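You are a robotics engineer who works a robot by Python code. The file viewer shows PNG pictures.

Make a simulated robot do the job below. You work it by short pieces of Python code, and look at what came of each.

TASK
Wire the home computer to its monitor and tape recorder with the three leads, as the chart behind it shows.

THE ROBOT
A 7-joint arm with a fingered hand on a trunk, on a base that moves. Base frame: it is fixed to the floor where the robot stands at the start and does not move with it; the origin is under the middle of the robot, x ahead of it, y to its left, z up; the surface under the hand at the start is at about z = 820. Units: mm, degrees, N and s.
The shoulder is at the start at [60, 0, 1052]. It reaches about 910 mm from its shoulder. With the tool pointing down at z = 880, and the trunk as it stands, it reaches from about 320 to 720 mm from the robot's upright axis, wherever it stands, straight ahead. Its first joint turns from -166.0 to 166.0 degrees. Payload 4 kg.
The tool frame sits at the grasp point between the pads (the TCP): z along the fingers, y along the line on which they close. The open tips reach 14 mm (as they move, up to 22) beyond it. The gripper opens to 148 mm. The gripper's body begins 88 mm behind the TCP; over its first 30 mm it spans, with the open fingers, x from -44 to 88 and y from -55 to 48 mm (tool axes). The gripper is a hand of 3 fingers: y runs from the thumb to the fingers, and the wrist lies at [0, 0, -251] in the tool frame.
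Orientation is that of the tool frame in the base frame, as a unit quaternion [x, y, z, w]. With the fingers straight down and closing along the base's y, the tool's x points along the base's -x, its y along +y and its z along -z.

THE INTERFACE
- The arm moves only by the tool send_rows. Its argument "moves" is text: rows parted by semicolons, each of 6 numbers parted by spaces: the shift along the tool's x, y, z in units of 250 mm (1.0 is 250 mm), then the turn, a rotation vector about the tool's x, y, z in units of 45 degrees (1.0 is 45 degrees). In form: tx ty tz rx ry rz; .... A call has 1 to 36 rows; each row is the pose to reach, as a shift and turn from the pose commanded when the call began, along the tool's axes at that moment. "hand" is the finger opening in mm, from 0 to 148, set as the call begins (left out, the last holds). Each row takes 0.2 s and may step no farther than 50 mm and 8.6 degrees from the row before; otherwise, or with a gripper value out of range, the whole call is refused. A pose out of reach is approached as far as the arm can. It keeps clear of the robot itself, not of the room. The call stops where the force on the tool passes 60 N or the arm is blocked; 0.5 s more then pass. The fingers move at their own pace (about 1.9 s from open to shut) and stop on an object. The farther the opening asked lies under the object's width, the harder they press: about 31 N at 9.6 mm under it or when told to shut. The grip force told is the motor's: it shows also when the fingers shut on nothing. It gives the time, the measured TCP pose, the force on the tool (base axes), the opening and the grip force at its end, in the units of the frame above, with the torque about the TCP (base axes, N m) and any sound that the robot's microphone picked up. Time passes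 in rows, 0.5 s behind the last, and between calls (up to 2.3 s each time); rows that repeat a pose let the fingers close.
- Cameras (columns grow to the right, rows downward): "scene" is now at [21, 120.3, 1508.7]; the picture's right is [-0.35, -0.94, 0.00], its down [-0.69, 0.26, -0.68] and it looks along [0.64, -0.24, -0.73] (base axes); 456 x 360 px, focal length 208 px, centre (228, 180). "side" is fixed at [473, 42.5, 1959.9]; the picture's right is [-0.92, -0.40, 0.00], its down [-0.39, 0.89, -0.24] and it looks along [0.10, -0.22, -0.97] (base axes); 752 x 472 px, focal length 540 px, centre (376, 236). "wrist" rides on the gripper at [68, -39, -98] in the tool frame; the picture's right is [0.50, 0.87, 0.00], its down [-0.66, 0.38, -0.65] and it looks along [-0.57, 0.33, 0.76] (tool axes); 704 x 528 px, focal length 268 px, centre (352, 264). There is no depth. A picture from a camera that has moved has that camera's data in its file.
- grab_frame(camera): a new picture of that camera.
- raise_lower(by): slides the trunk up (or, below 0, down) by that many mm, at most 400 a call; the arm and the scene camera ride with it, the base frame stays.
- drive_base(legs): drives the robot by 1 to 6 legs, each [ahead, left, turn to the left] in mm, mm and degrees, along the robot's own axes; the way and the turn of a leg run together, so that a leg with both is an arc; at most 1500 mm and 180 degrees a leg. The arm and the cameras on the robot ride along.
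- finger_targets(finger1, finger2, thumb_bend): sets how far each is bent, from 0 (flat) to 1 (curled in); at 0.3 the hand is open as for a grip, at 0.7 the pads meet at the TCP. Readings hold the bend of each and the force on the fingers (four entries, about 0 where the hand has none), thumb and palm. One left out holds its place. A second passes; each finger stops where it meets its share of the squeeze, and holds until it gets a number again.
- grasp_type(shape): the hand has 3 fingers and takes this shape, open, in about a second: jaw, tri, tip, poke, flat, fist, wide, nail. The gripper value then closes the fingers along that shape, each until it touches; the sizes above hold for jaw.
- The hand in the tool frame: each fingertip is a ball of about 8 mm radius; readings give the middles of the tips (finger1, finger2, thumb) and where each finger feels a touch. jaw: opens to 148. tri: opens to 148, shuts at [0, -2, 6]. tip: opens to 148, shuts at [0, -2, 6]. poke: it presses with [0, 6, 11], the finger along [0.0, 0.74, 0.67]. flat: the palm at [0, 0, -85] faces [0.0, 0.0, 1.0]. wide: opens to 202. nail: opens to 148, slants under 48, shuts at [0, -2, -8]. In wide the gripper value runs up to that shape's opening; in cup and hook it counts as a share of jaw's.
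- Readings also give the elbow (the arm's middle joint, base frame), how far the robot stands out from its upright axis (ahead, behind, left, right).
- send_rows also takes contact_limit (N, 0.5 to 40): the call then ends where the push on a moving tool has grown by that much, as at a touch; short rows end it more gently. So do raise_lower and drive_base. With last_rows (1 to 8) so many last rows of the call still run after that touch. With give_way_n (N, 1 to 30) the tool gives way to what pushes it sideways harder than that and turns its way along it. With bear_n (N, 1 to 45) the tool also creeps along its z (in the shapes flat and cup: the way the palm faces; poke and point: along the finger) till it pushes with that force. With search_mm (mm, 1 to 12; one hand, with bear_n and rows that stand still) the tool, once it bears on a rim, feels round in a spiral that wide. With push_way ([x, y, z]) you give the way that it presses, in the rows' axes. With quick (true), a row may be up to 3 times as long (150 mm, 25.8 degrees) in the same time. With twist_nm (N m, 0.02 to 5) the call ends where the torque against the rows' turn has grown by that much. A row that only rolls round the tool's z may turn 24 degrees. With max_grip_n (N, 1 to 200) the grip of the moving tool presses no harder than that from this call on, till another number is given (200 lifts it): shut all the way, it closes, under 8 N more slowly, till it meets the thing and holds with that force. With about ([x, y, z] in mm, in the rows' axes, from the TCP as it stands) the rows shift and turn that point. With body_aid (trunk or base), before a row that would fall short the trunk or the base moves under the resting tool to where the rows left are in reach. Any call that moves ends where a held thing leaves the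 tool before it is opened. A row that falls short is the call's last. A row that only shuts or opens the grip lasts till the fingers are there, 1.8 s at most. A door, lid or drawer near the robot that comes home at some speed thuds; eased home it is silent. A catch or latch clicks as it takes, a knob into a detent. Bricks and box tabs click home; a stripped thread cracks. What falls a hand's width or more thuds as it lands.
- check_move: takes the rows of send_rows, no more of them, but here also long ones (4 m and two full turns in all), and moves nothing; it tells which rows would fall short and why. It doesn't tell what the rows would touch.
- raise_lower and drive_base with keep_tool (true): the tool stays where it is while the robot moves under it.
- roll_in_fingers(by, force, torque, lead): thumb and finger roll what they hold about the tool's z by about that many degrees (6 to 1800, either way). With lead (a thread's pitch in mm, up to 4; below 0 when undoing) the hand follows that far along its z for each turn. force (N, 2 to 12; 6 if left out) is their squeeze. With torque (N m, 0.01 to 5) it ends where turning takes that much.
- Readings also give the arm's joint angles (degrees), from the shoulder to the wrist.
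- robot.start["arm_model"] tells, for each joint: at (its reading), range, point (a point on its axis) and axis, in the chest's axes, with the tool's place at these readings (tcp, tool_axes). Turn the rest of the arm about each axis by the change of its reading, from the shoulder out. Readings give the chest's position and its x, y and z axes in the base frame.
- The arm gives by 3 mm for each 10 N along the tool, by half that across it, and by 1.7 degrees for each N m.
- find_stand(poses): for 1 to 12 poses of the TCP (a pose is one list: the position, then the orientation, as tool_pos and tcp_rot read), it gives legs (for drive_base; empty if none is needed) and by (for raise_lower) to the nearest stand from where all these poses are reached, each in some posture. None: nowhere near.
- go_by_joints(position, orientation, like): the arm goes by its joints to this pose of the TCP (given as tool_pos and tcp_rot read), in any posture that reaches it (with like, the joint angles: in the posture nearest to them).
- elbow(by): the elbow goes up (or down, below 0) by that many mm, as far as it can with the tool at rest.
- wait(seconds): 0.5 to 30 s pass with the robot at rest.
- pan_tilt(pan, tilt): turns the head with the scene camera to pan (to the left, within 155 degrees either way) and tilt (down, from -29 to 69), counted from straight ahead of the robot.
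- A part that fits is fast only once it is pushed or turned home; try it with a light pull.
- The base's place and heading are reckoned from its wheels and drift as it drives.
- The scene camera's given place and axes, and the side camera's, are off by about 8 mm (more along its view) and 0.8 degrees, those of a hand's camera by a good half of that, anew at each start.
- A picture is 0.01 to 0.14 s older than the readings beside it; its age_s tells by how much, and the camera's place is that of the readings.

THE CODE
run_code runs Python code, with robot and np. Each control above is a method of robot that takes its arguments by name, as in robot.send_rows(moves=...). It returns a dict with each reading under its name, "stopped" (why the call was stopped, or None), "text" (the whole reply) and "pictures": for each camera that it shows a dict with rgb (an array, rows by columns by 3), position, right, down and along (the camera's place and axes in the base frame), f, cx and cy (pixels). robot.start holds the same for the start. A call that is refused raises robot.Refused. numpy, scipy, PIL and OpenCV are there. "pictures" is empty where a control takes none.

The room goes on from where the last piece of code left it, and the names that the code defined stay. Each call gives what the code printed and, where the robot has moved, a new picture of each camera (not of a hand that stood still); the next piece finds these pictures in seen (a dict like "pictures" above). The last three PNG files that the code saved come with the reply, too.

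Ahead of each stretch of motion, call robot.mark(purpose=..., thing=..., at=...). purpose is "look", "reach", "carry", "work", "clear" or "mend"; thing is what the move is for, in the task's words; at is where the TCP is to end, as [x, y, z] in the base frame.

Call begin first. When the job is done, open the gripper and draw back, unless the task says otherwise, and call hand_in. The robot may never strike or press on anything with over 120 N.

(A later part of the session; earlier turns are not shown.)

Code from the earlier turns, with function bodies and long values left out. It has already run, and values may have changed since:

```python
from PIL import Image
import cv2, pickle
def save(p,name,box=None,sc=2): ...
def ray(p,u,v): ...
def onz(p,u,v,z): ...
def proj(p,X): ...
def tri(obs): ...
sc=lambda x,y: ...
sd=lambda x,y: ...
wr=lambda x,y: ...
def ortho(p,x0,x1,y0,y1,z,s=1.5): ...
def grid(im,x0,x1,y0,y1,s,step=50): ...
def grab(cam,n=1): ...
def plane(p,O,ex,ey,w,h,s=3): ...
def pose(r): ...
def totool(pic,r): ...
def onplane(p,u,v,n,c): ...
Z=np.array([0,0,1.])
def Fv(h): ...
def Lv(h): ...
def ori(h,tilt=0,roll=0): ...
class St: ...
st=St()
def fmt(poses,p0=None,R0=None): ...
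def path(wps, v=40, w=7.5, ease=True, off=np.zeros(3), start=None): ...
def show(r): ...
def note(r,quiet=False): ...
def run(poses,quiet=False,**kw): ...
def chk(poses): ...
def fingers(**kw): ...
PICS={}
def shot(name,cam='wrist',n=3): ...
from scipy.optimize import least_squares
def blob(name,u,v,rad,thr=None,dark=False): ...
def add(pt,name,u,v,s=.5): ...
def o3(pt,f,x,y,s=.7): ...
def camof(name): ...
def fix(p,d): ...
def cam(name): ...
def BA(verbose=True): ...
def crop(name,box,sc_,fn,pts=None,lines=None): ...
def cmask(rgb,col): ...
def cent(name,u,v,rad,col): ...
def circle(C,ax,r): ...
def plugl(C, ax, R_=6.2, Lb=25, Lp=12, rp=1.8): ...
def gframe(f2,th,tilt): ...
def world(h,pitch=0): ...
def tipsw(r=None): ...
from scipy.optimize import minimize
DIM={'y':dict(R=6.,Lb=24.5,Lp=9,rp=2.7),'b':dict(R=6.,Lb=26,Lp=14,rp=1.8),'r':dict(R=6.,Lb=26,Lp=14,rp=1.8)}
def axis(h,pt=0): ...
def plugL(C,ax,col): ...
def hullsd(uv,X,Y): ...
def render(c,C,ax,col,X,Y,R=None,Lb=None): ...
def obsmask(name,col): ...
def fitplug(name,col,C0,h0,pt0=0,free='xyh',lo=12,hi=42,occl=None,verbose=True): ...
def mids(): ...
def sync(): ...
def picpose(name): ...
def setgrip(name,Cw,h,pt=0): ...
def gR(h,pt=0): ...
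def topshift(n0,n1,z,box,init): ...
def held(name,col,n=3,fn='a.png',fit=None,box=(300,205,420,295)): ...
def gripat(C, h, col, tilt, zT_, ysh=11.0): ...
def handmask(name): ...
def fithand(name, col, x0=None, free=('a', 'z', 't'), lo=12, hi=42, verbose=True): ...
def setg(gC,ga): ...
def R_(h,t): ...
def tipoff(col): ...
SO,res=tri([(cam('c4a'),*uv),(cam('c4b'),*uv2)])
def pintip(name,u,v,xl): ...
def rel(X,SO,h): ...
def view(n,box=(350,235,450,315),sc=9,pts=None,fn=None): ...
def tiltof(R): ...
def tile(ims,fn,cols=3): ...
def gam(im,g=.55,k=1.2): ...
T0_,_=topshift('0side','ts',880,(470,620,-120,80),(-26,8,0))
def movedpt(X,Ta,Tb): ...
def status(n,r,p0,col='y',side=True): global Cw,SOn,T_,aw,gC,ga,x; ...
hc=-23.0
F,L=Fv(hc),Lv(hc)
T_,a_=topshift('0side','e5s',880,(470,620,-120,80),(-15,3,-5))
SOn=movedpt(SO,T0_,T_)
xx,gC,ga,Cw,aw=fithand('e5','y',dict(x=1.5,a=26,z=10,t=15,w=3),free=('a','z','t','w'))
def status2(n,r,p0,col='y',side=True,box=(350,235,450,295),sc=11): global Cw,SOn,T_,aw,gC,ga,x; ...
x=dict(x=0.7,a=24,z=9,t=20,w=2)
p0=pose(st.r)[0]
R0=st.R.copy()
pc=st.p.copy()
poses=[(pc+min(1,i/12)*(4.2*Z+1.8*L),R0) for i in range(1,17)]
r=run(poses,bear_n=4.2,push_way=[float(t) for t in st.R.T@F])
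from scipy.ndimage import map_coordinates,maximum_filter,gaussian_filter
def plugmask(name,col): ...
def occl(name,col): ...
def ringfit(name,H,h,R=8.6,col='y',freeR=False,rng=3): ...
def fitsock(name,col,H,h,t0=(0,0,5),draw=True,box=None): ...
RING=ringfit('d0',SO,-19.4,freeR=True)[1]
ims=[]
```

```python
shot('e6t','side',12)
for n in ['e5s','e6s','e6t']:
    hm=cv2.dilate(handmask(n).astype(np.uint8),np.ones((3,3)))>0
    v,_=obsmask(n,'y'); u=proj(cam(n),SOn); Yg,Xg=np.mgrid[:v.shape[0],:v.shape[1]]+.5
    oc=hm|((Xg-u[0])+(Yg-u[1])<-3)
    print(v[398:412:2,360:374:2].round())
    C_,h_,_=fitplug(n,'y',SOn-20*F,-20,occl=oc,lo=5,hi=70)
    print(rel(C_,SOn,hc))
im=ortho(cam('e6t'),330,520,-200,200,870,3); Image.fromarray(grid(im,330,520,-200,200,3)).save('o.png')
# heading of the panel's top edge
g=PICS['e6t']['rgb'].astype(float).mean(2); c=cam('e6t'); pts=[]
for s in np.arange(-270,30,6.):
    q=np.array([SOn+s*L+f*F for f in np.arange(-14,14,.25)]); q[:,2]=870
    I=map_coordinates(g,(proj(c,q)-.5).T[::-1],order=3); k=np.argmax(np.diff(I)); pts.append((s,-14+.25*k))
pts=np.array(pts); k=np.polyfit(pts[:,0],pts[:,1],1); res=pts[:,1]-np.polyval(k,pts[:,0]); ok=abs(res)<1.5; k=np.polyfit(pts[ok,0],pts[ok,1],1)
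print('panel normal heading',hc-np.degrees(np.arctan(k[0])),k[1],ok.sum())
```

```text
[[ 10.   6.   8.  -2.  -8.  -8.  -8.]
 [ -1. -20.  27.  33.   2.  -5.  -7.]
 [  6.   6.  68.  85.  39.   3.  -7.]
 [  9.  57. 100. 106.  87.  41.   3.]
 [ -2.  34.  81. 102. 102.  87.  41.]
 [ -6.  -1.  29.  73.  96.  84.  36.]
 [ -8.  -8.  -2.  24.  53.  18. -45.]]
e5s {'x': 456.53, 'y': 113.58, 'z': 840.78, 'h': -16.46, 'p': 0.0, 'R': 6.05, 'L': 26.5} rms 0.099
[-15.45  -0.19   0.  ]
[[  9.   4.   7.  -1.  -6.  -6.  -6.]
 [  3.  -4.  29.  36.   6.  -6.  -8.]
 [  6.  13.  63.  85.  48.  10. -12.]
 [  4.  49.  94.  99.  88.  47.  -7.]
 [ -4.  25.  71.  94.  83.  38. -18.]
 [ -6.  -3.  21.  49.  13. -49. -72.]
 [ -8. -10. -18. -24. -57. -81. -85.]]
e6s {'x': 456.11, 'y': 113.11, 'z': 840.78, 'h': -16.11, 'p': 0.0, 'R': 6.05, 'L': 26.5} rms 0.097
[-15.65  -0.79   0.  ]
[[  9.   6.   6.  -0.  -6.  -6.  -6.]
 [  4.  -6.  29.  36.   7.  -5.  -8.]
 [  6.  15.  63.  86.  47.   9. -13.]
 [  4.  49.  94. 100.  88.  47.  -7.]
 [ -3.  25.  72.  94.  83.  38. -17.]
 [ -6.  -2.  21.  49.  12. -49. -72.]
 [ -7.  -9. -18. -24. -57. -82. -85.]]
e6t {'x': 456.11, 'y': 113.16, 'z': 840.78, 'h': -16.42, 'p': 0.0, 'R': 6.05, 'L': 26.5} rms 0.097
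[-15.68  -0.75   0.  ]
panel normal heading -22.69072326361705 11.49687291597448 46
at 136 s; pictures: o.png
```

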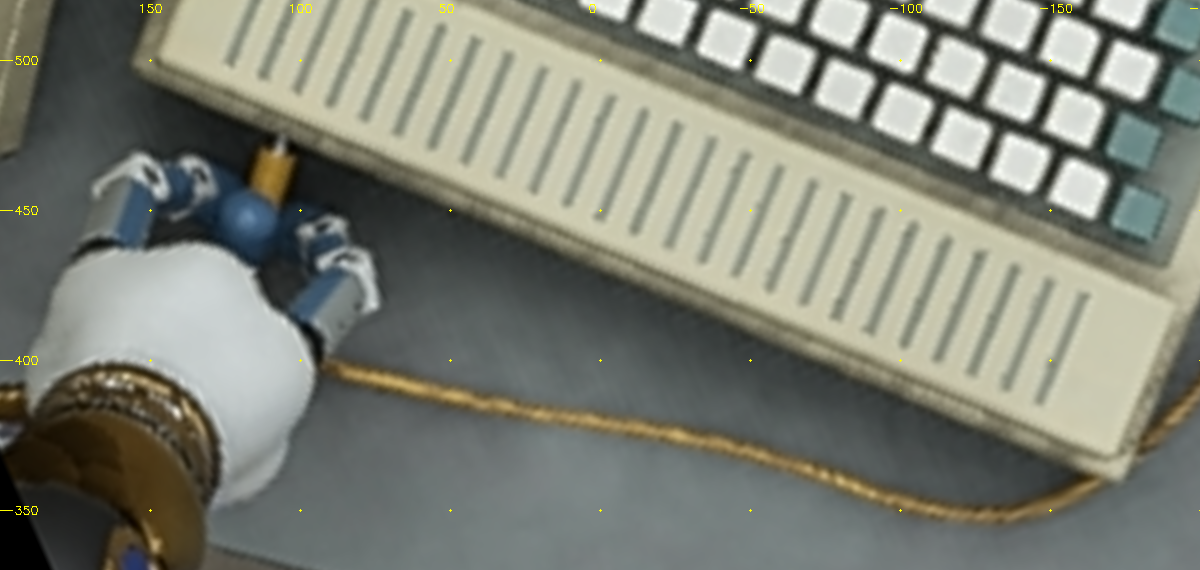

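```python
hc=-22.8; F,L=Fv(hc),Lv(hc)
robot.mark(purpose='mend',thing='yellow plug in the computer VIDEO socket',at=[float(t) for t in st.p+5*F])
r=fingers(finger1=0.65,finger2=0.65)
def look(n,col='y',H=None,h=None,t0=(3,5,6),fn=True):
    H=SOn if H is None else H; h=hc if h is None else h
    shot(n,'wrist',4); Hn,_,q=ringfit(n,H,h,RING,col); t,Cc,ax,im=fitsock(n,col,Hn,h,t0)
    if fn: Image.fromarray(cv2.resize(im,None,fx=1.6,fy=1.6,interpolation=cv2.INTER_CUBIC)).save(n+'f.png')
    pp,RR=picpose(n); gC=RR.T@(Cc-pp); ga=RR.T@ax
    print(' ring q %.1f'%q,'ring shift',rel(Hn,H,h),'| centre in tool',gC,'axis',ga,'hole in tool',RR.T@(Hn-pp),'tips',mids())
    return dict(t=t,gC=gC,ga=ga,gH=RR.T@(Hn-pp),H=Hn)
o=look('e7')
```

```text
t 137.1 stopped: None | pos [429.5, 122.5, 841.4] F [0.3, 0.4, 0.3] T [0.02, 0.01, -0.02] 
  bend [0.65, 0.65, 1.0] ff [0.1, 0.0, 0.0, 0.0, 0.1, 0.0] tips [[13.9, 8.7, 6.4], [-15.0, 9.0, 5.6], [-0.1, 28.2, -38.0]] w 35.1 gf 0.0 
  q [-66.1, 31.4, -43.3, 129.7, 7.2, 11.4, 46.0] elbow [133.9, 169.3, 1327.9] chest [-29.1, -1.3, 1052.5]
  >> mean force: [-0.36, -0.31, -0.39]
e7 yaw 4.8 pitch -1.4 gap 7.2 ecc -0.0 0.9 rms 0.150
 ring q 5.9 ring shift [-0.68 -1.95  0.7 ] | centre in tool [-0.09 21.87  7.75] axis [0.08 0.9  0.43] hole in tool [ 1.65 39.84 17.39] tips [-0.55  8.85  6.  ]
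at 137 s; pictures: scene, wrist, side, e7f.png
```

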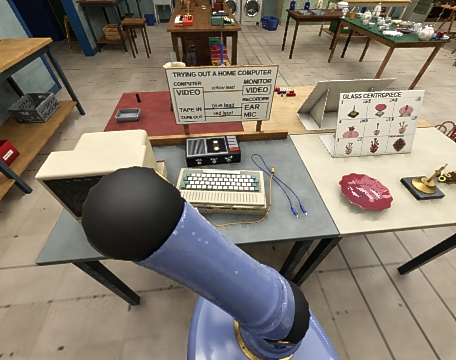

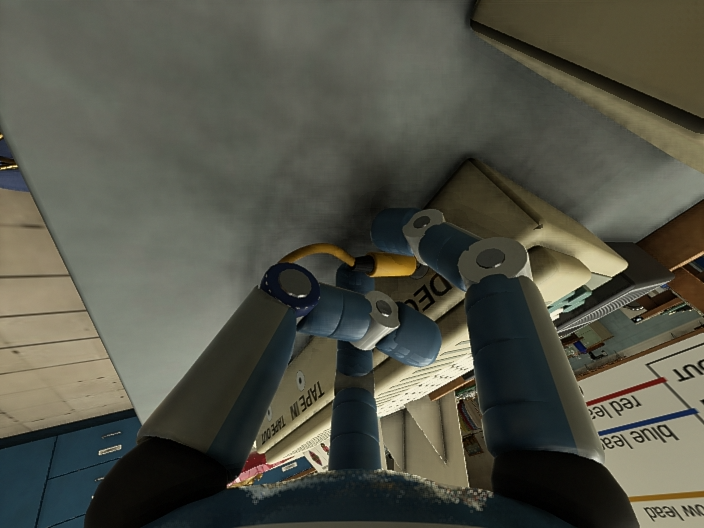

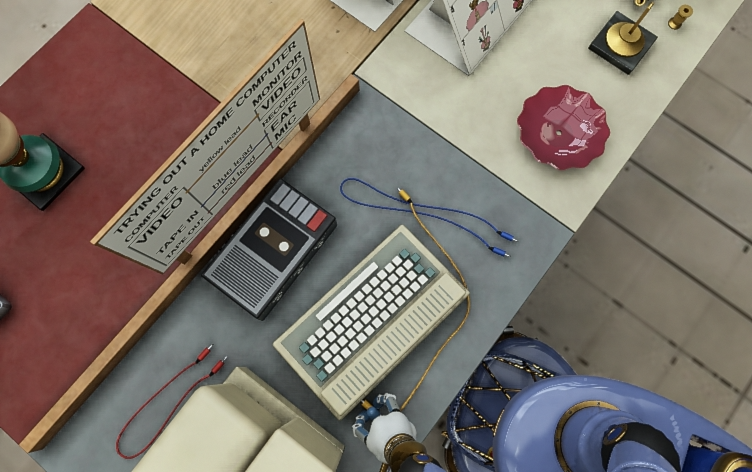

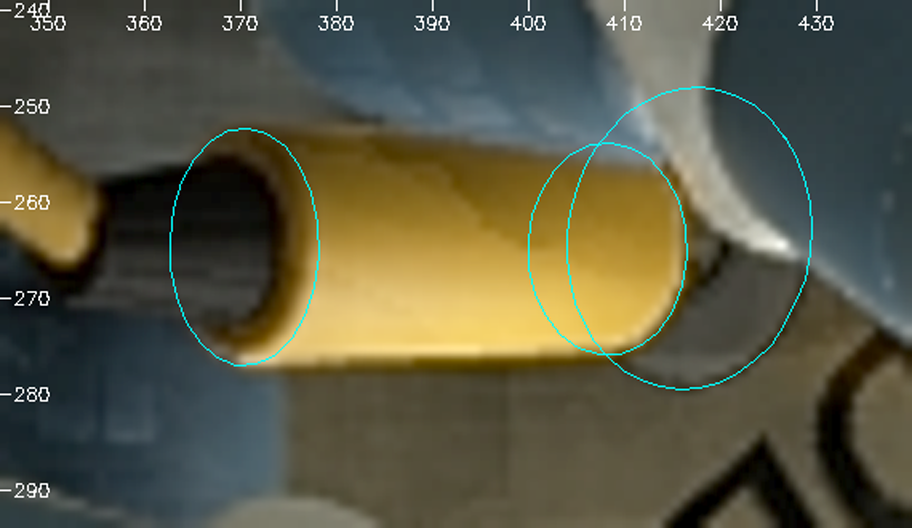

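```python
p0=pose(st.r)[0]; R0=st.R.copy()
r=run(path([(st.p+R0@np.array([-0.5,8.0,0.8]),R0)],v=3))
r=fingers(finger1=0.68,finger2=0.68)
r=run(path([(st.p+2.0*F,R0)],v=2,ease=False))
r=fingers(finger1=0.70,finger2=0.70)
o=look('e8')
```

```text
t 138.1 stopped: None | pos [435.3, 119.1, 844.7] F [0.2, 0.0, -0.5] T [-0.03, 0.02, -0.01] 
  bend [0.65, 0.65, 1.0] ff [0.1, 0.0, 0.0, 0.0, 0.1, 0.0] tips [[15.5, 8.9, 6.4], [-15.0, 9.0, 5.6], [-0.1, 28.2, -38.0]] w 35.5 gf 0.0 
  q [-64.6, 31.2, -42.9, 128.9, 7.0, 11.9, 45.2] elbow [138.5, 169.7, 1325.9] chest [-29.1, -1.4, 1052.5]
  >> joints allow a turn about the tool's z of: [190.0, -280.0]
  meas-cmd [-1.13  0.    0.73] [0. 0. 0.]
t 139.2 stopped: None | pos [437.3, 120.2, 843.0] F [0.7, -0.4, 0.1] T [0.0, 0.0, 0.0] 
  bend [0.68, 0.67, 1.0] ff [6.8, 6.1, 0.0, 0.1, 0.1, 0.1] tips [[10.5, 5.3, 7.6], [-12.7, 5.8, 7.5], [-0.1, 28.2, -38.0]] w 36.4 gf 6.6 
  q [-64.4, 31.1, -42.9, 128.7, 6.9, 12.0, 45.0] elbow [136.6, 166.0, 1327.6] chest [-29.0, -1.3, 1052.5]
  >> mean force: [0.4, -0.09, -0.09]
  >> touch: [[5.0, 7.0, 5.3], [-5.9, 5.9, 5.0], -]
t 139.7 stopped: None | pos [438.5, 118.8, 843.4] F [-1.0, 0.5, 0.0] T [-0.02, 0.01, -0.02] 
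  bend [0.68, 0.68, 1.0] ff [7.4, 7.0, 0.0, 0.1, 0.0, 0.0] tips [[11.4, 4.0, 5.6], [-11.0, 4.8, 5.7], [-0.1, 28.2, -38.0]] w 36.1 gf 6.9 
  q [-64.2, 31.2, -42.7, 128.6, 6.9, 12.0, 44.9] elbow [135.0, 167.9, 1326.6] chest [-29.2, -1.3, 1052.5]
  >> touch: [[5.6, 6.1, 4.9], [-6.5, 5.1, 3.8], -]
  >> joints allow a turn about the tool's z of: [190.0, -280.0]
  meas-cmd [ 0.22  0.48 -0.57] [0. 0. 0.]
t 141.0 stopped: None | pos [438.2, 118.7, 843.4] F [-1.8, -0.1, -0.1] T [-0.01, 0.02, -0.01] 
  bend [0.67, 0.66, 1.0] ff [2.6, 2.3, 0.1, 0.0, 0.0, 0.0] tips [[11.3, 4.6, 8.2], [-12.1, 7.0, 7.5], [0.3, 28.5, -38.4]] w 38.8 gf 2.3 
  q [-64.2, 31.2, -42.7, 128.6, 6.9, 12.0, 44.9] elbow [135.0, 167.9, 1326.6] chest [-29.2, -1.3, 1052.5]
  >> mean force: [-1.9, 0.8, 0.17]
  >> touch: [[5.4, 6.9, 6.6], [-6.2, 5.9, 5.9], -]
e8 yaw 9.4 pitch -1.8 gap 8.0 ecc -0.1 0.8 rms 0.167
 ring q 4.3 ring shift [-0.26 -2.06  1.48] | centre in tool [-1.97 12.01  6.93] axis [0.16 0.89 0.43] hole in tool [ 1.57 30.45 16.86] tips [-0.4   5.8   7.85]
at 141 s; pictures: scene, wrist, side, e8f.png
```

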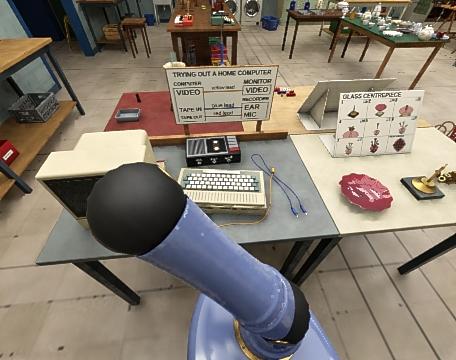

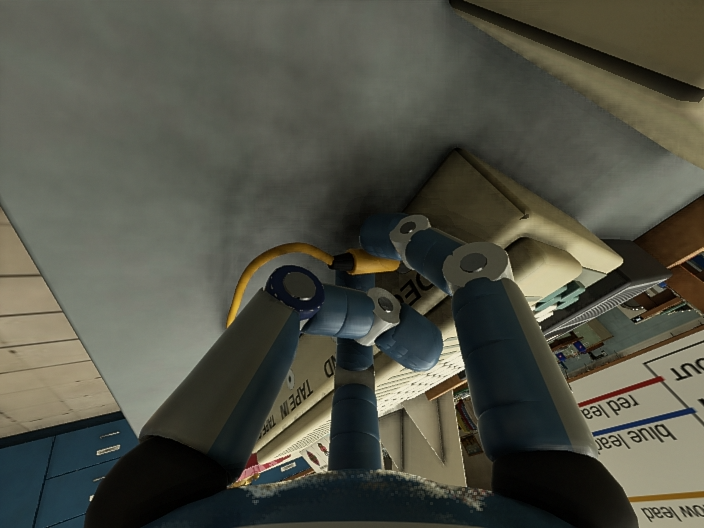

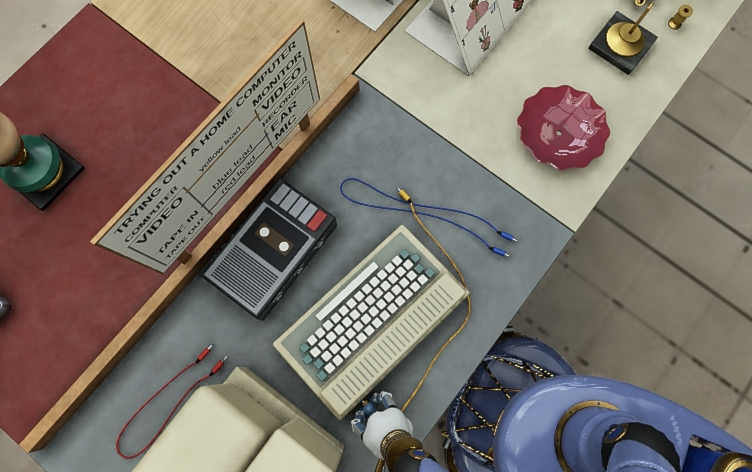

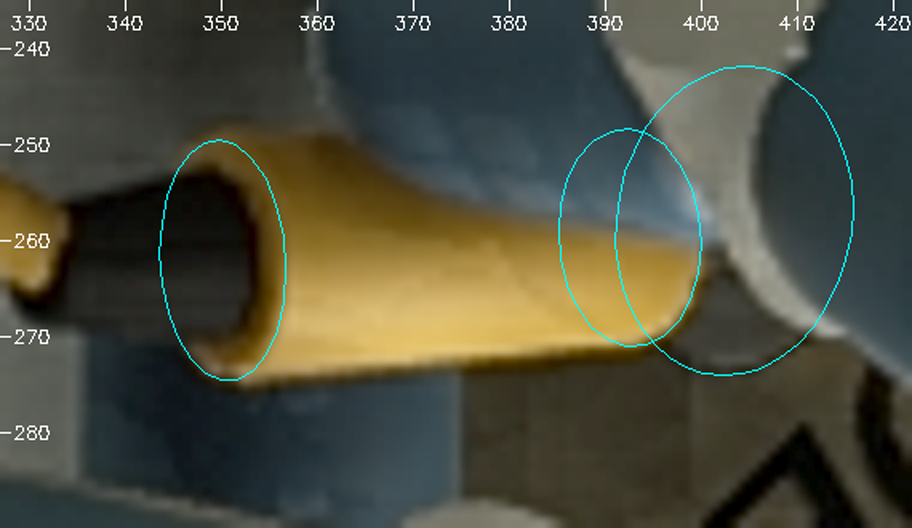

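```python
r=fingers(finger1=0.72,finger2=0.72)
o=look('e9')
```

```text
t 142.7 stopped: None | pos [438.7, 118.5, 843.3] F [1.1, 0.1, -0.7] T [0.03, -0.01, -0.01] 
  bend [0.72, 0.71, 1.0] ff [0.0, 0.0, 0.0, 0.0, 0.0, 0.0] tips [[4.4, -1.2, 3.6], [-6.1, 0.8, 4.2], [0.3, 28.5, -38.4]] w 37.1 gf 0.1 
  q [-64.1, 31.2, -42.7, 128.6, 6.9, 12.0, 44.9] elbow [140.7, 166.9, 1325.3] chest [-29.1, -1.4, 1052.5]
  >> mean force: [-0.46, -0.05, -0.15]
e9 yaw 141.5 pitch 31.8 gap 305.8 ecc 0.0 -0.0 rms 0.424
 ring q 0.2 ring shift [-0.38 -2.11  1.35] | centre in tool [-165.48  153.76  258.94] axis [ 0.52 -0.39 -0.76] hole in tool [ 1.64 30.36 16.73] tips [-0.85 -0.2   3.9 ]
at 143 s; pictures: scene, wrist, side, e9f.png
```

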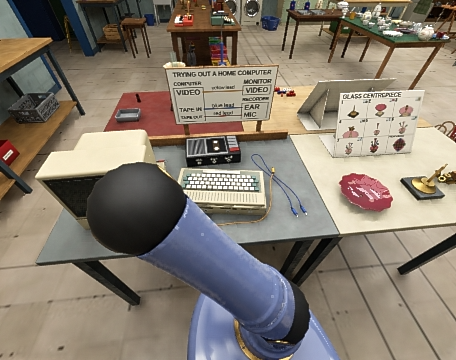

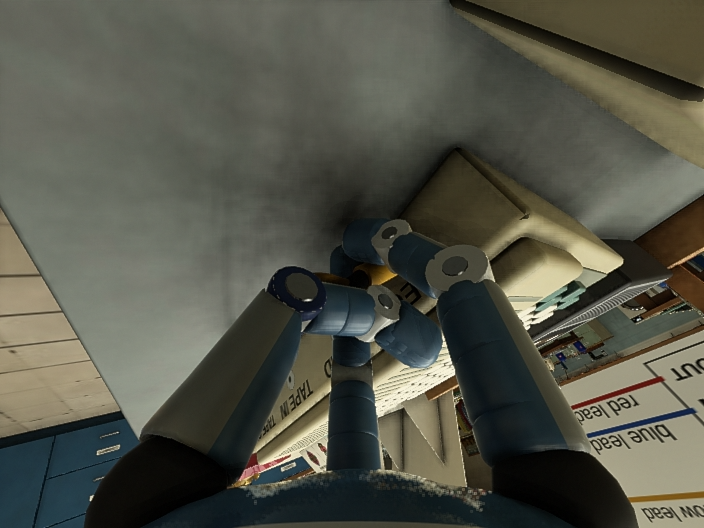

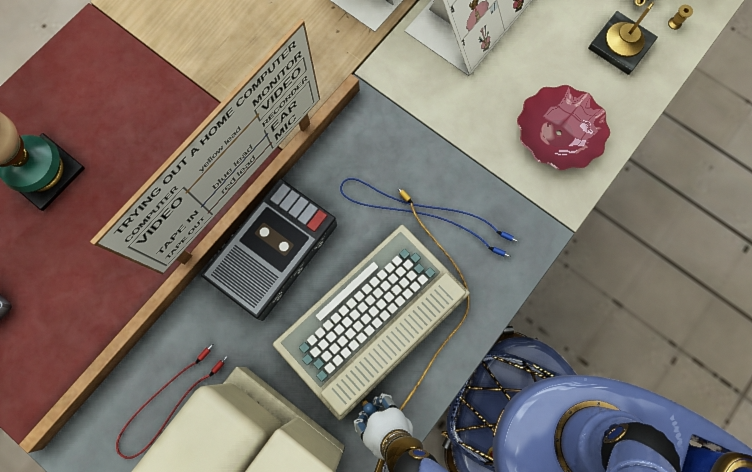

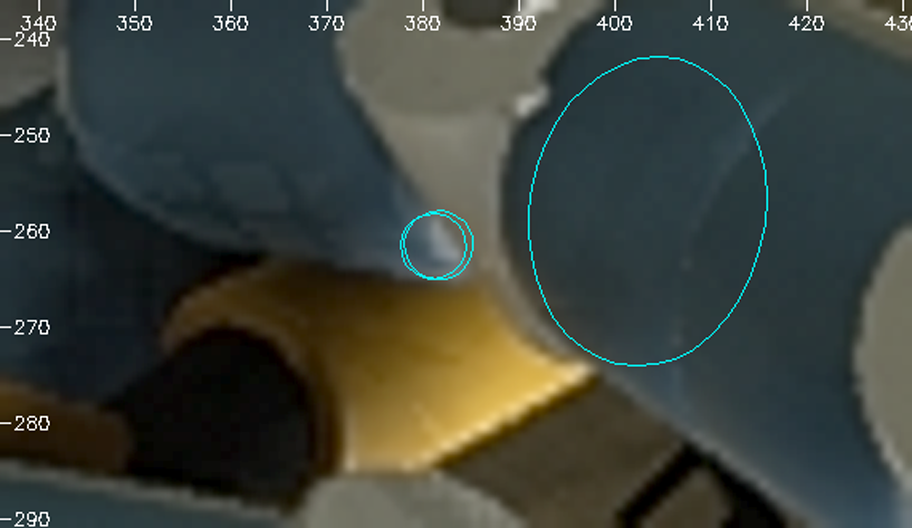

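```python
Hn=o['H']
t,Cc,ax,im=fitsock('e9','y',Hn,hc,(3,-28,7),box=(320,235,430,310)); Image.fromarray(cv2.resize(im,None,fx=1.6,fy=1.6,interpolation=cv2.INTER_CUBIC)).save('e9f.png')
pp,RR=picpose('e9'); print(RR.T@(Cc-pp),RR.T@ax)
shot('e9s','side',6); u=proj(cam('e9s'),SOn).astype(int); crop('e9s',(u[0]-20,u[1]-20,u[0]+40,u[1]+35),14,'e9sc.png')
Image.fromarray(gam(crop('e9',(280,200,460,340),6,None),.6,1.15)).save('e9c.png')
```

```text
e9 yaw 127.3 pitch 24.9 gap 53.1 ecc -0.0 0.0 rms 0.260
[-45.97  51.9   57.63] [ 0.72 -0.32 -0.62]
at 143 s; pictures: e9f.png, e9sc.png, e9c.png
```

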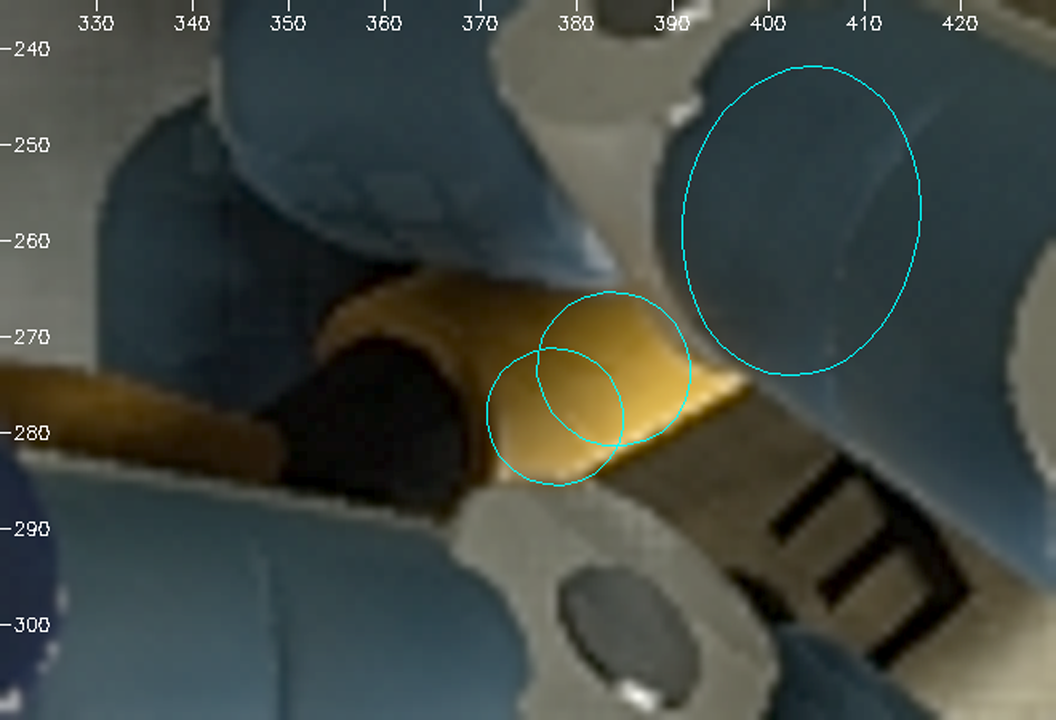

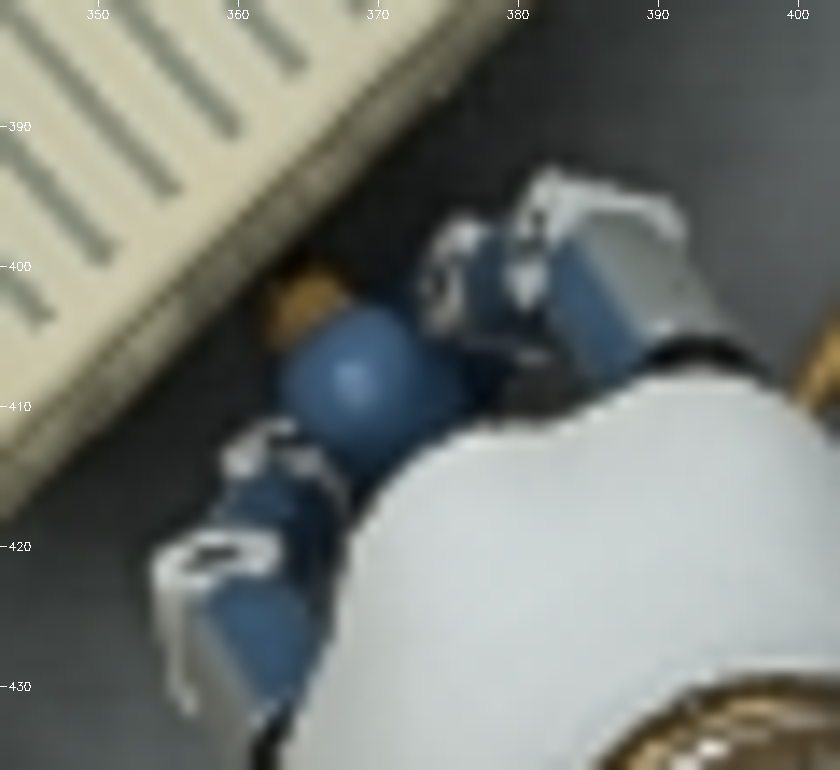

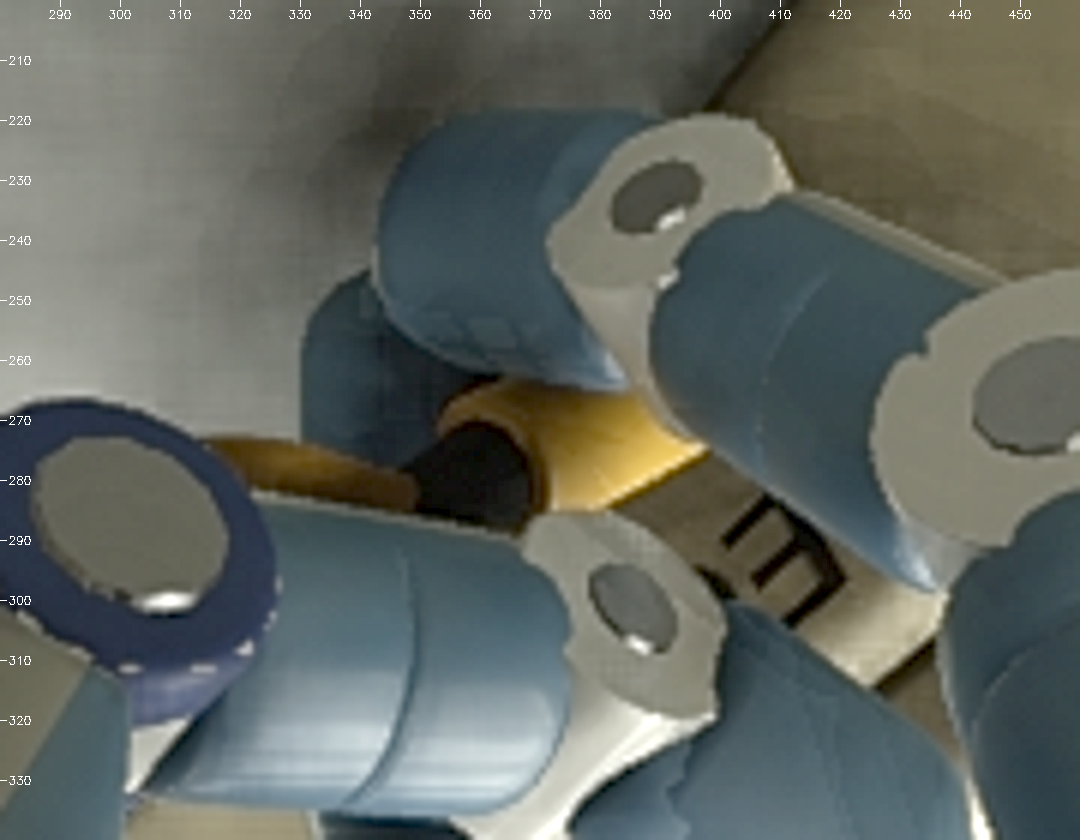

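```python
tgt=st.p-st.R[:,2]*45+15*Z
robot.mark(purpose='clear',thing='yellow plug in the computer VIDEO socket',at=[float(t) for t in tgt])
r=fingers(finger1=0.63,finger2=0.63)
shot('f0','wrist',3); view('f0',box=(300,200,460,320),sc=6)
r=run(path([(tgt,st.R)],v=25))
shot('f1','wrist',4); view('f1',box=(300,120,460,260),sc=6)
```

```text
t 143.8 stopped: None | pos [438.7, 118.6, 843.5] F [0.3, -0.2, 0.2] T [-0.02, -0.02, 0.03] 
  bend [0.63, 0.63, 1.0] ff [0.0, 0.0, 0.0, 0.0, 0.0, 0.0] tips [[18.8, 10.5, 5.4], [-18.1, 11.3, 5.7], [0.5, 29.1, -38.6]] w 36.1 gf 0.0 
  q [-64.2, 31.2, -42.7, 128.6, 6.9, 12.0, 44.9] elbow [138.4, 166.3, 1323.2] chest [-29.1, -1.3, 1052.5]
  >> mean force: [0.15, -0.2, -0.05]
t 146.4 stopped: None | pos [421.9, 126.0, 899.8] F [0.8, -0.5, -0.2] T [0.04, -0.01, 0.01] 
  bend [0.63, 0.63, 1.0] ff [0.0, 0.0, 0.1, 0.0, 0.1, 0.1] tips [[18.8, 10.5, 5.4], [-18.1, 11.3, 5.7], [-0.1, 27.9, -38.8]] w 35.9 gf 0.1 
  q [-78.3, 23.6, -55.7, 129.2, 1.3, 21.1, 49.3] elbow [91.8, 144.0, 1353.5] chest [-29.1, -1.3, 1052.5]
  >> joints allow a turn about the tool's z of: [180.0, -270.0]
  meas-cmd [ 0.57  0.14 -0.17] [0. 0. 0.]
at 146 s; pictures: scene, wrist, side, f0c.png, f1c.png
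```

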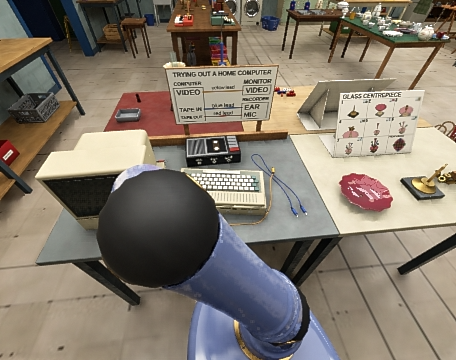

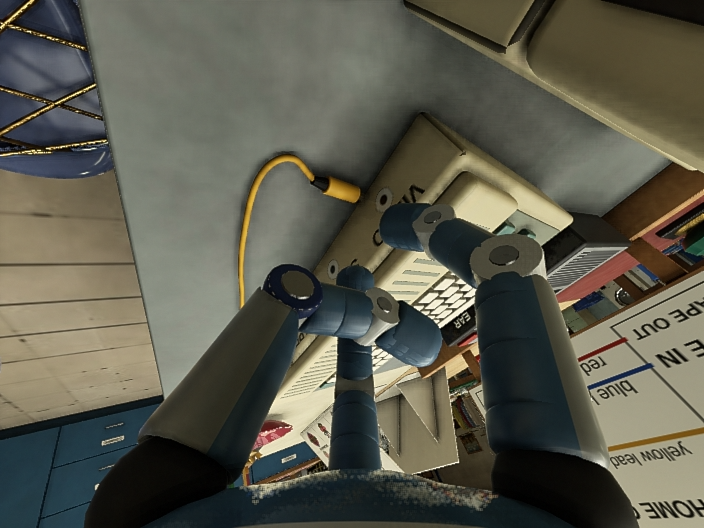

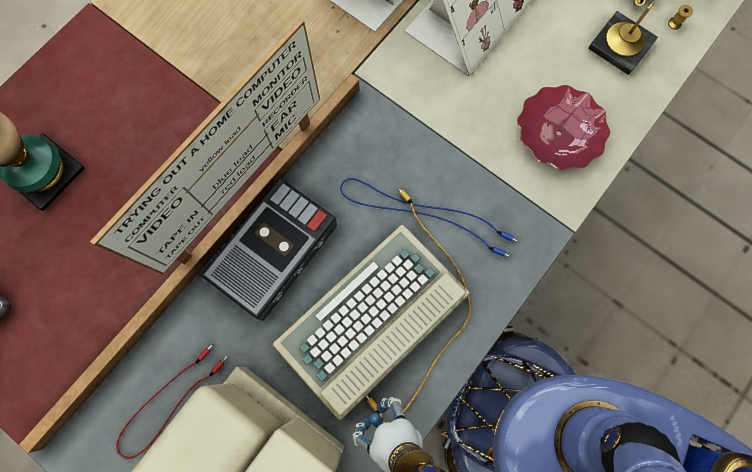

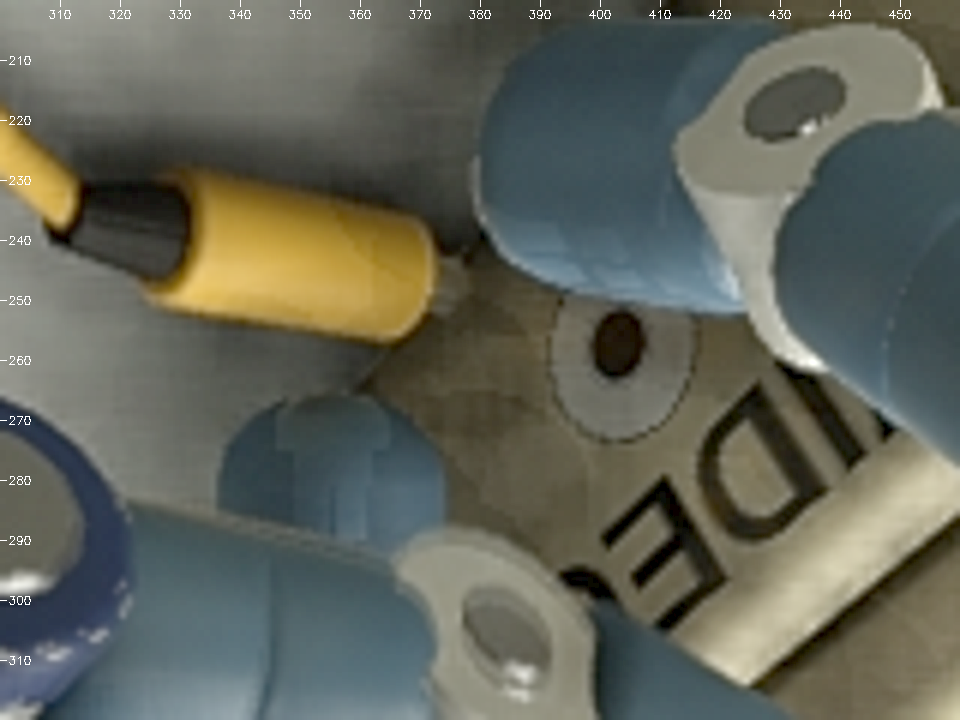

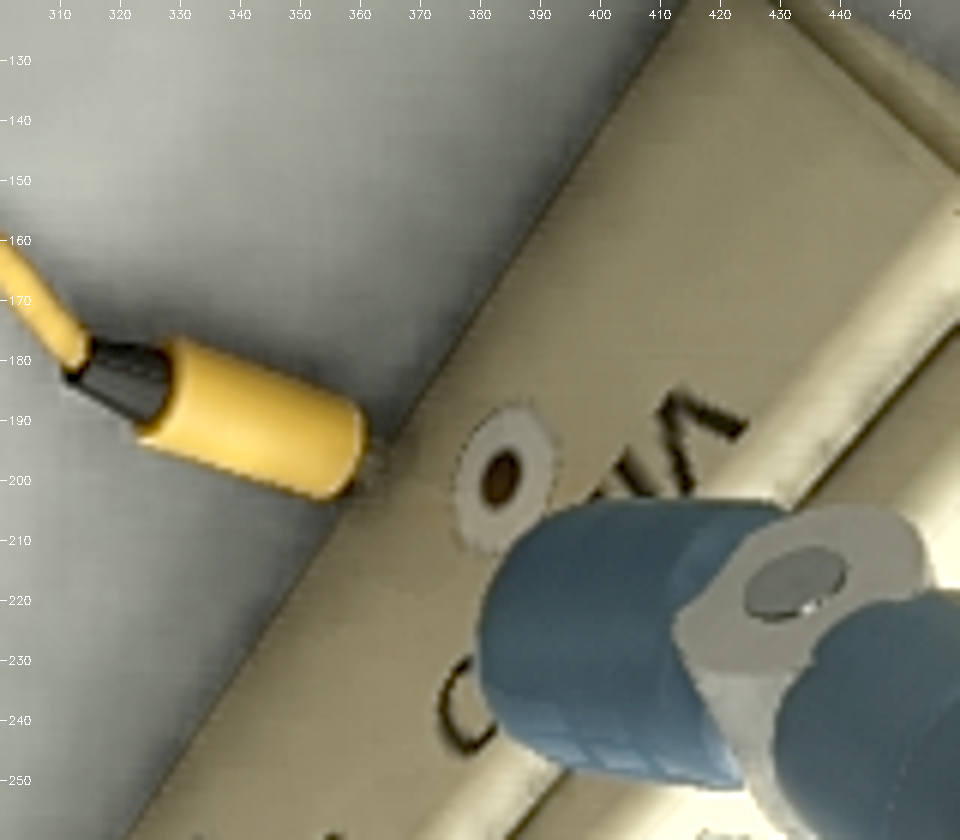

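```python
C1,h1,_=fitplug('f1','y',SOn-25*F-14*Z,-20); C1,h1,_=fitplug('f1','y',np.r_[C1[:2],826.05],h1)
C0_,h0_,_=fitplug('f0','y',C1,h1,free='xyzh'); print(rel(C1,SOn,hc))
Hs=[('f0',*blob('f0',403,257,7,dark=True)),('f1',*blob('f1',383.6,199.7,6,dark=True))]; print(Hs)
print(tri([(cam(n),u,v) for n,u,v in Hs]),SOn)
print([ringfit(n,SOn,hc,RING)[0] for n in ('f0','f1')])
TILT=25
Rg=ori(h1,TILT); mt=np.array([0,8.2,-8.1])
def gp(C,h,R,z,back=6.5): return np.r_[(C-back*Fv(h))[:2],z]-R@mt
tgt=gp(C1,h1,Rg,880)
robot.mark(purpose='mend',thing='yellow plug lying before the computer',at=[float(t) for t in gp(C1,h1,Rg,832)])
poses=path([(tgt,Rg)],v=6); poses+=[poses[-1]]*max(0,8-len(poses))
r=run(poses,hand=17,max_grip_n=30)
r=fingers(thumb_bend=1.0)
```

```text
f1 {'x': 444.04, 'y': 106.55, 'z': 826.78, 'h': -24.53, 'p': 0.0, 'R': 6.05, 'L': 26.5} rms 0.142
f1 {'x': 444.39, 'y': 105.99, 'z': 826.05, 'h': -24.52, 'p': 0.0, 'R': 6.05, 'L': 26.5} rms 0.151
f0 {'x': 442.69, 'y': 106.69, 'z': 826.09, 'h': -24.53, 'p': 0.0, 'R': 6.05, 'L': 26.5} rms 0.137
[-23.7  -11.84 -14.73]
[('f0', np.float64(403.1290529777503), np.float64(257.40103283490055)), ('f1', np.float64(383.5281989265691), np.float64(199.79716344181594))]
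(array([469.4 , 107.58, 843.06]), [array([ 0.9, -0.3]), array([-0.7,  0.3])]) [470.83 107.72 840.78]
[array([469.93, 106.01, 842.26]), array([470.92, 106.27, 842.08])]
t 148.5 stopped: None | pos [434.9, 110.2, 870.3] F [-0.6, 0.0, 1.1] T [0.03, 0.02, -0.03] 
  bend [0.71, 0.71, 0.59] ff [0.0, 0.0, 0.0, 0.0, 0.0, 0.0] tips [[13.9, 7.6, -8.0], [-14.6, 7.5, -9.3], [-0.3, -17.2, -7.9]] w 16.8 gf 0.0 
  q [-68.8, 27.9, -48.6, 129.4, 5.1, 15.1, 46.5] elbow [120.9, 157.3, 1336.5] chest [-29.1, -1.3, 1052.5]
  >> joints allow a turn about the tool's z of: [180.0, -280.0]
  meas-cmd [ 0.07 -0.15  1.11] [0.03 0.16 0.01]
t 149.6 stopped: None | pos [434.9, 110.2, 870.4] F [-0.6, -0.9, 0.4] T [0.01, -0.01, -0.01] 
  bend [0.71, 0.71, 1.0] ff [0.0, 0.1, 0.0, 0.1, 0.0, 0.0] tips [[13.9, 7.6, -8.0], [-14.6, 7.5, -9.3], [0.2, 26.8, -37.5]] w 23.1 gf 0.0 
  q [-68.8, 27.9, -48.6, 129.4, 5.1, 15.1, 46.5] elbow [120.9, 157.3, 1339.5] chest [-29.1, -1.4, 1052.5]
  >> mean force: [-0.09, -0.11, 0.14]
at 150 s; pictures: scene, wrist, side
```

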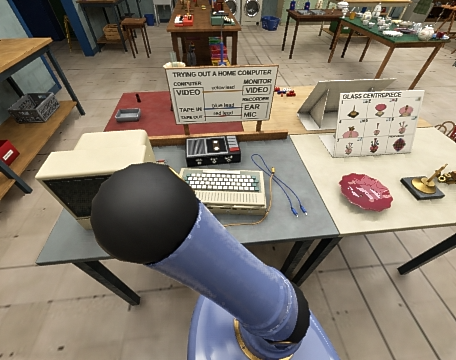

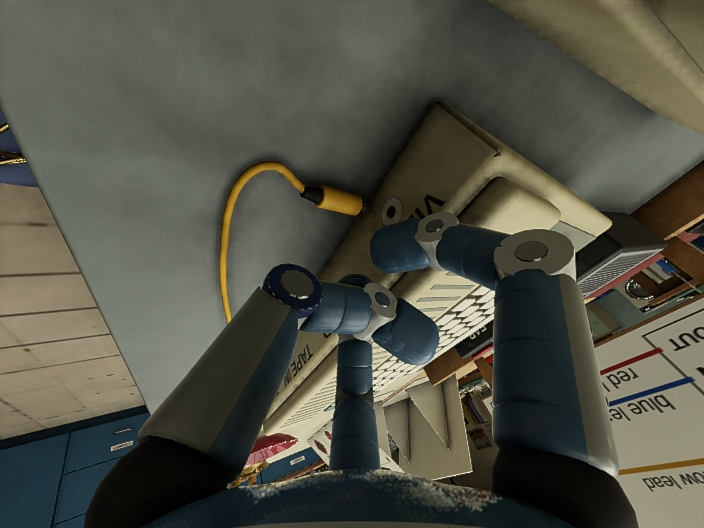

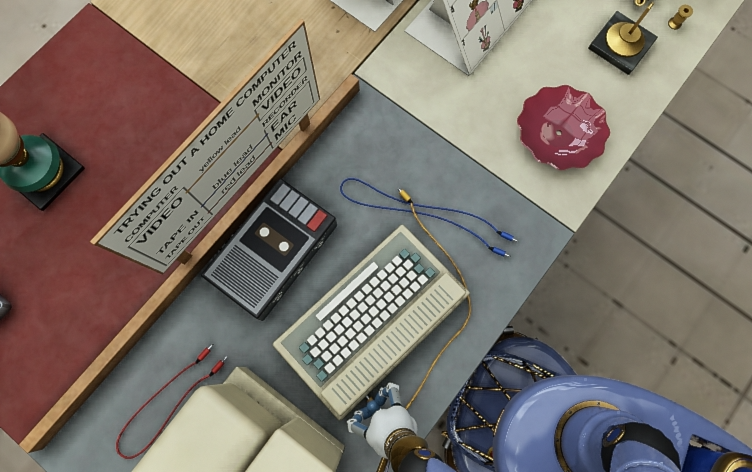

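```python
mt=mids()
r=run(path([(gp(C1,h1,Rg,841),Rg)],v=16))
shot('f2','wrist',4); C2,h2,_=fitplug('f2','y',C1,h1); fitplug('f2','y',C2,h2,free='xyzh')
pp,RR=picpose('f2'); print('tips rel plug',rel(pp+RR@mids(),C2,h2),(pp+RR@mids())[2],pp,pose(st.r)[0])
view('f2',box=(300,190,460,310),sc=6)
```

```text
t 151.1 stopped: None | pos [436.1, 110.7, 830.4] F [-0.4, -0.2, 0.3] T [0.02, 0.0, 0.02] 
  bend [0.71, 0.71, 1.0] ff [0.1, 0.0, 0.0, 0.1, 0.0, 0.0] tips [[13.9, 7.6, -8.0], [-14.6, 7.5, -9.3], [1.0, 28.9, -39.8]] w 24.3 gf 0.0 
  q [-62.7, 32.9, -41.4, 130.0, 8.0, 8.7, 45.9] elbow [147.0, 170.9, 1318.8] chest [-29.2, -1.4, 1052.5]
  >> joints allow a turn about the tool's z of: [190.0, -290.0]
  meas-cmd [0.38 0.37 0.43] [ 0.09 -0.1  -0.12]
f2 {'x': 442.76, 'y': 107.03, 'z': 826.05, 'h': -25.56, 'p': 0.0, 'R': 6.05, 'L': 26.5} rms 0.255
f2 {'x': 447.12, 'y': 95.79, 'z': 817.51, 'h': -27.56, 'p': 0.0, 'R': 6.05, 'L': 26.5} rms 0.225
tips rel plug [-5.07 -0.98 15.4 ] 841.450977252446 [434.99 109.96 830.42] [436.1 110.7 830.4]
at 151 s; pictures: scene, wrist, side, f2c.png
```

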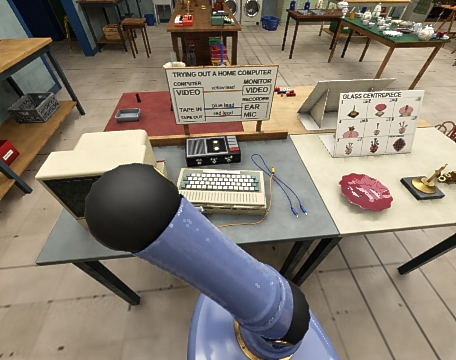

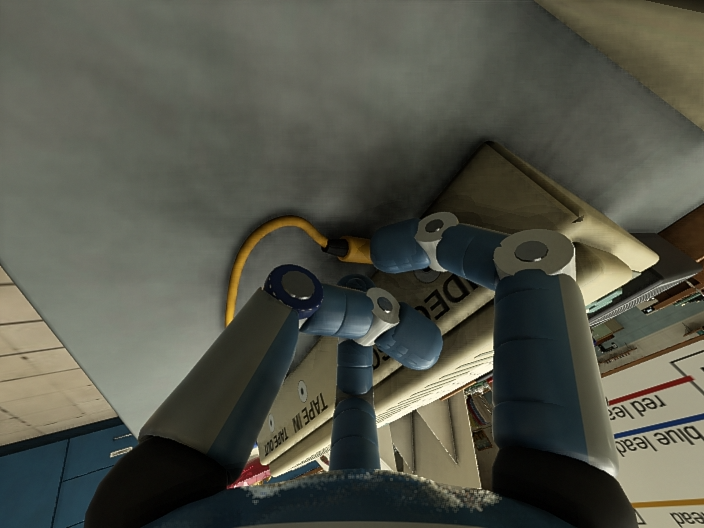

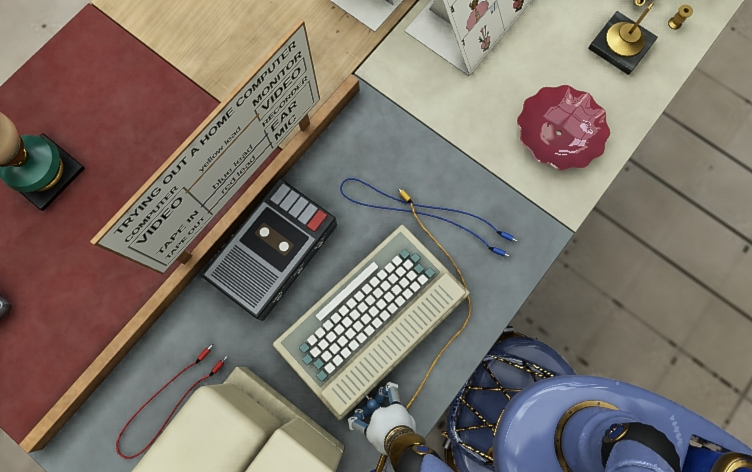

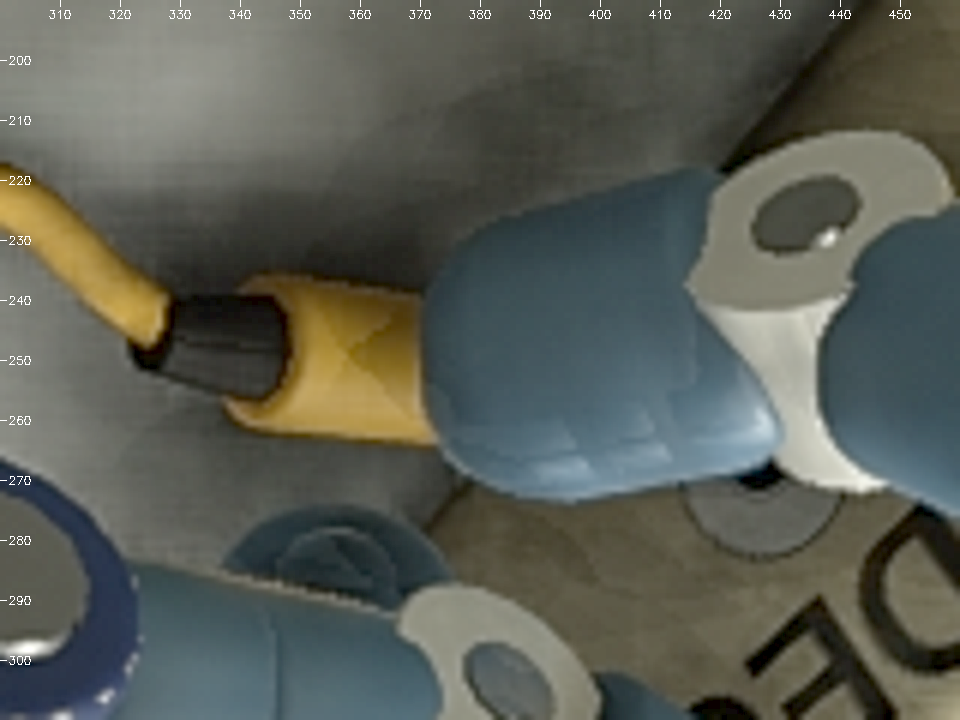

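```python
tgt=st.p-9.3*Z-1.0*Fv(h1)+0.7*Lv(h1)
r=run(path([(tgt,Rg)],v=4),contact_limit=3)
print(tipsw())
shot('f3','wrist',4); view('f3',box=(300,190,460,310),sc=6)
print(picpose('f3')[0], PICS['y2h']['r']['tool_pos'],tipsw(PICS['y2h']['r']))
```

```text
t 152.6 stopped: None | pos [436.7, 110.6, 820.4] F [0.0, -0.2, -0.5] T [-0.05, -0.02, 0.02] 
  bend [0.71, 0.71, 1.0] ff [0.0, 0.0, 0.0, 0.0, 0.0, 0.0] tips [[13.9, 7.6, -8.0], [-14.6, 7.5, -9.3], [0.3, 28.6, -39.8]] w 25.6 gf 0.0 
  q [-61.4, 34.2, -39.9, 130.0, 8.5, 7.3, 45.9] elbow [153.5, 176.9, 1314.5] chest [-29.1, -1.4, 1052.5]
  >> joints allow a turn about the tool's z of: [190.0, -290.0]
  meas-cmd [ 1.6  -0.78 -0.27] [0.08 0.09 0.12]
[[445.65 121.8  830.86]
 [433.3   96.1  831.98]
 [445.18 107.05 868.54]]
[434.64 109.45 821.07] [719.7, -378.0, 822.1] [[ 727.78 -365.12  832.61]
 [ 720.28 -392.83  832.63]
 [ 730.69 -381.2   870.04]]
at 153 s; pictures: scene, wrist, side, f3c.png
```

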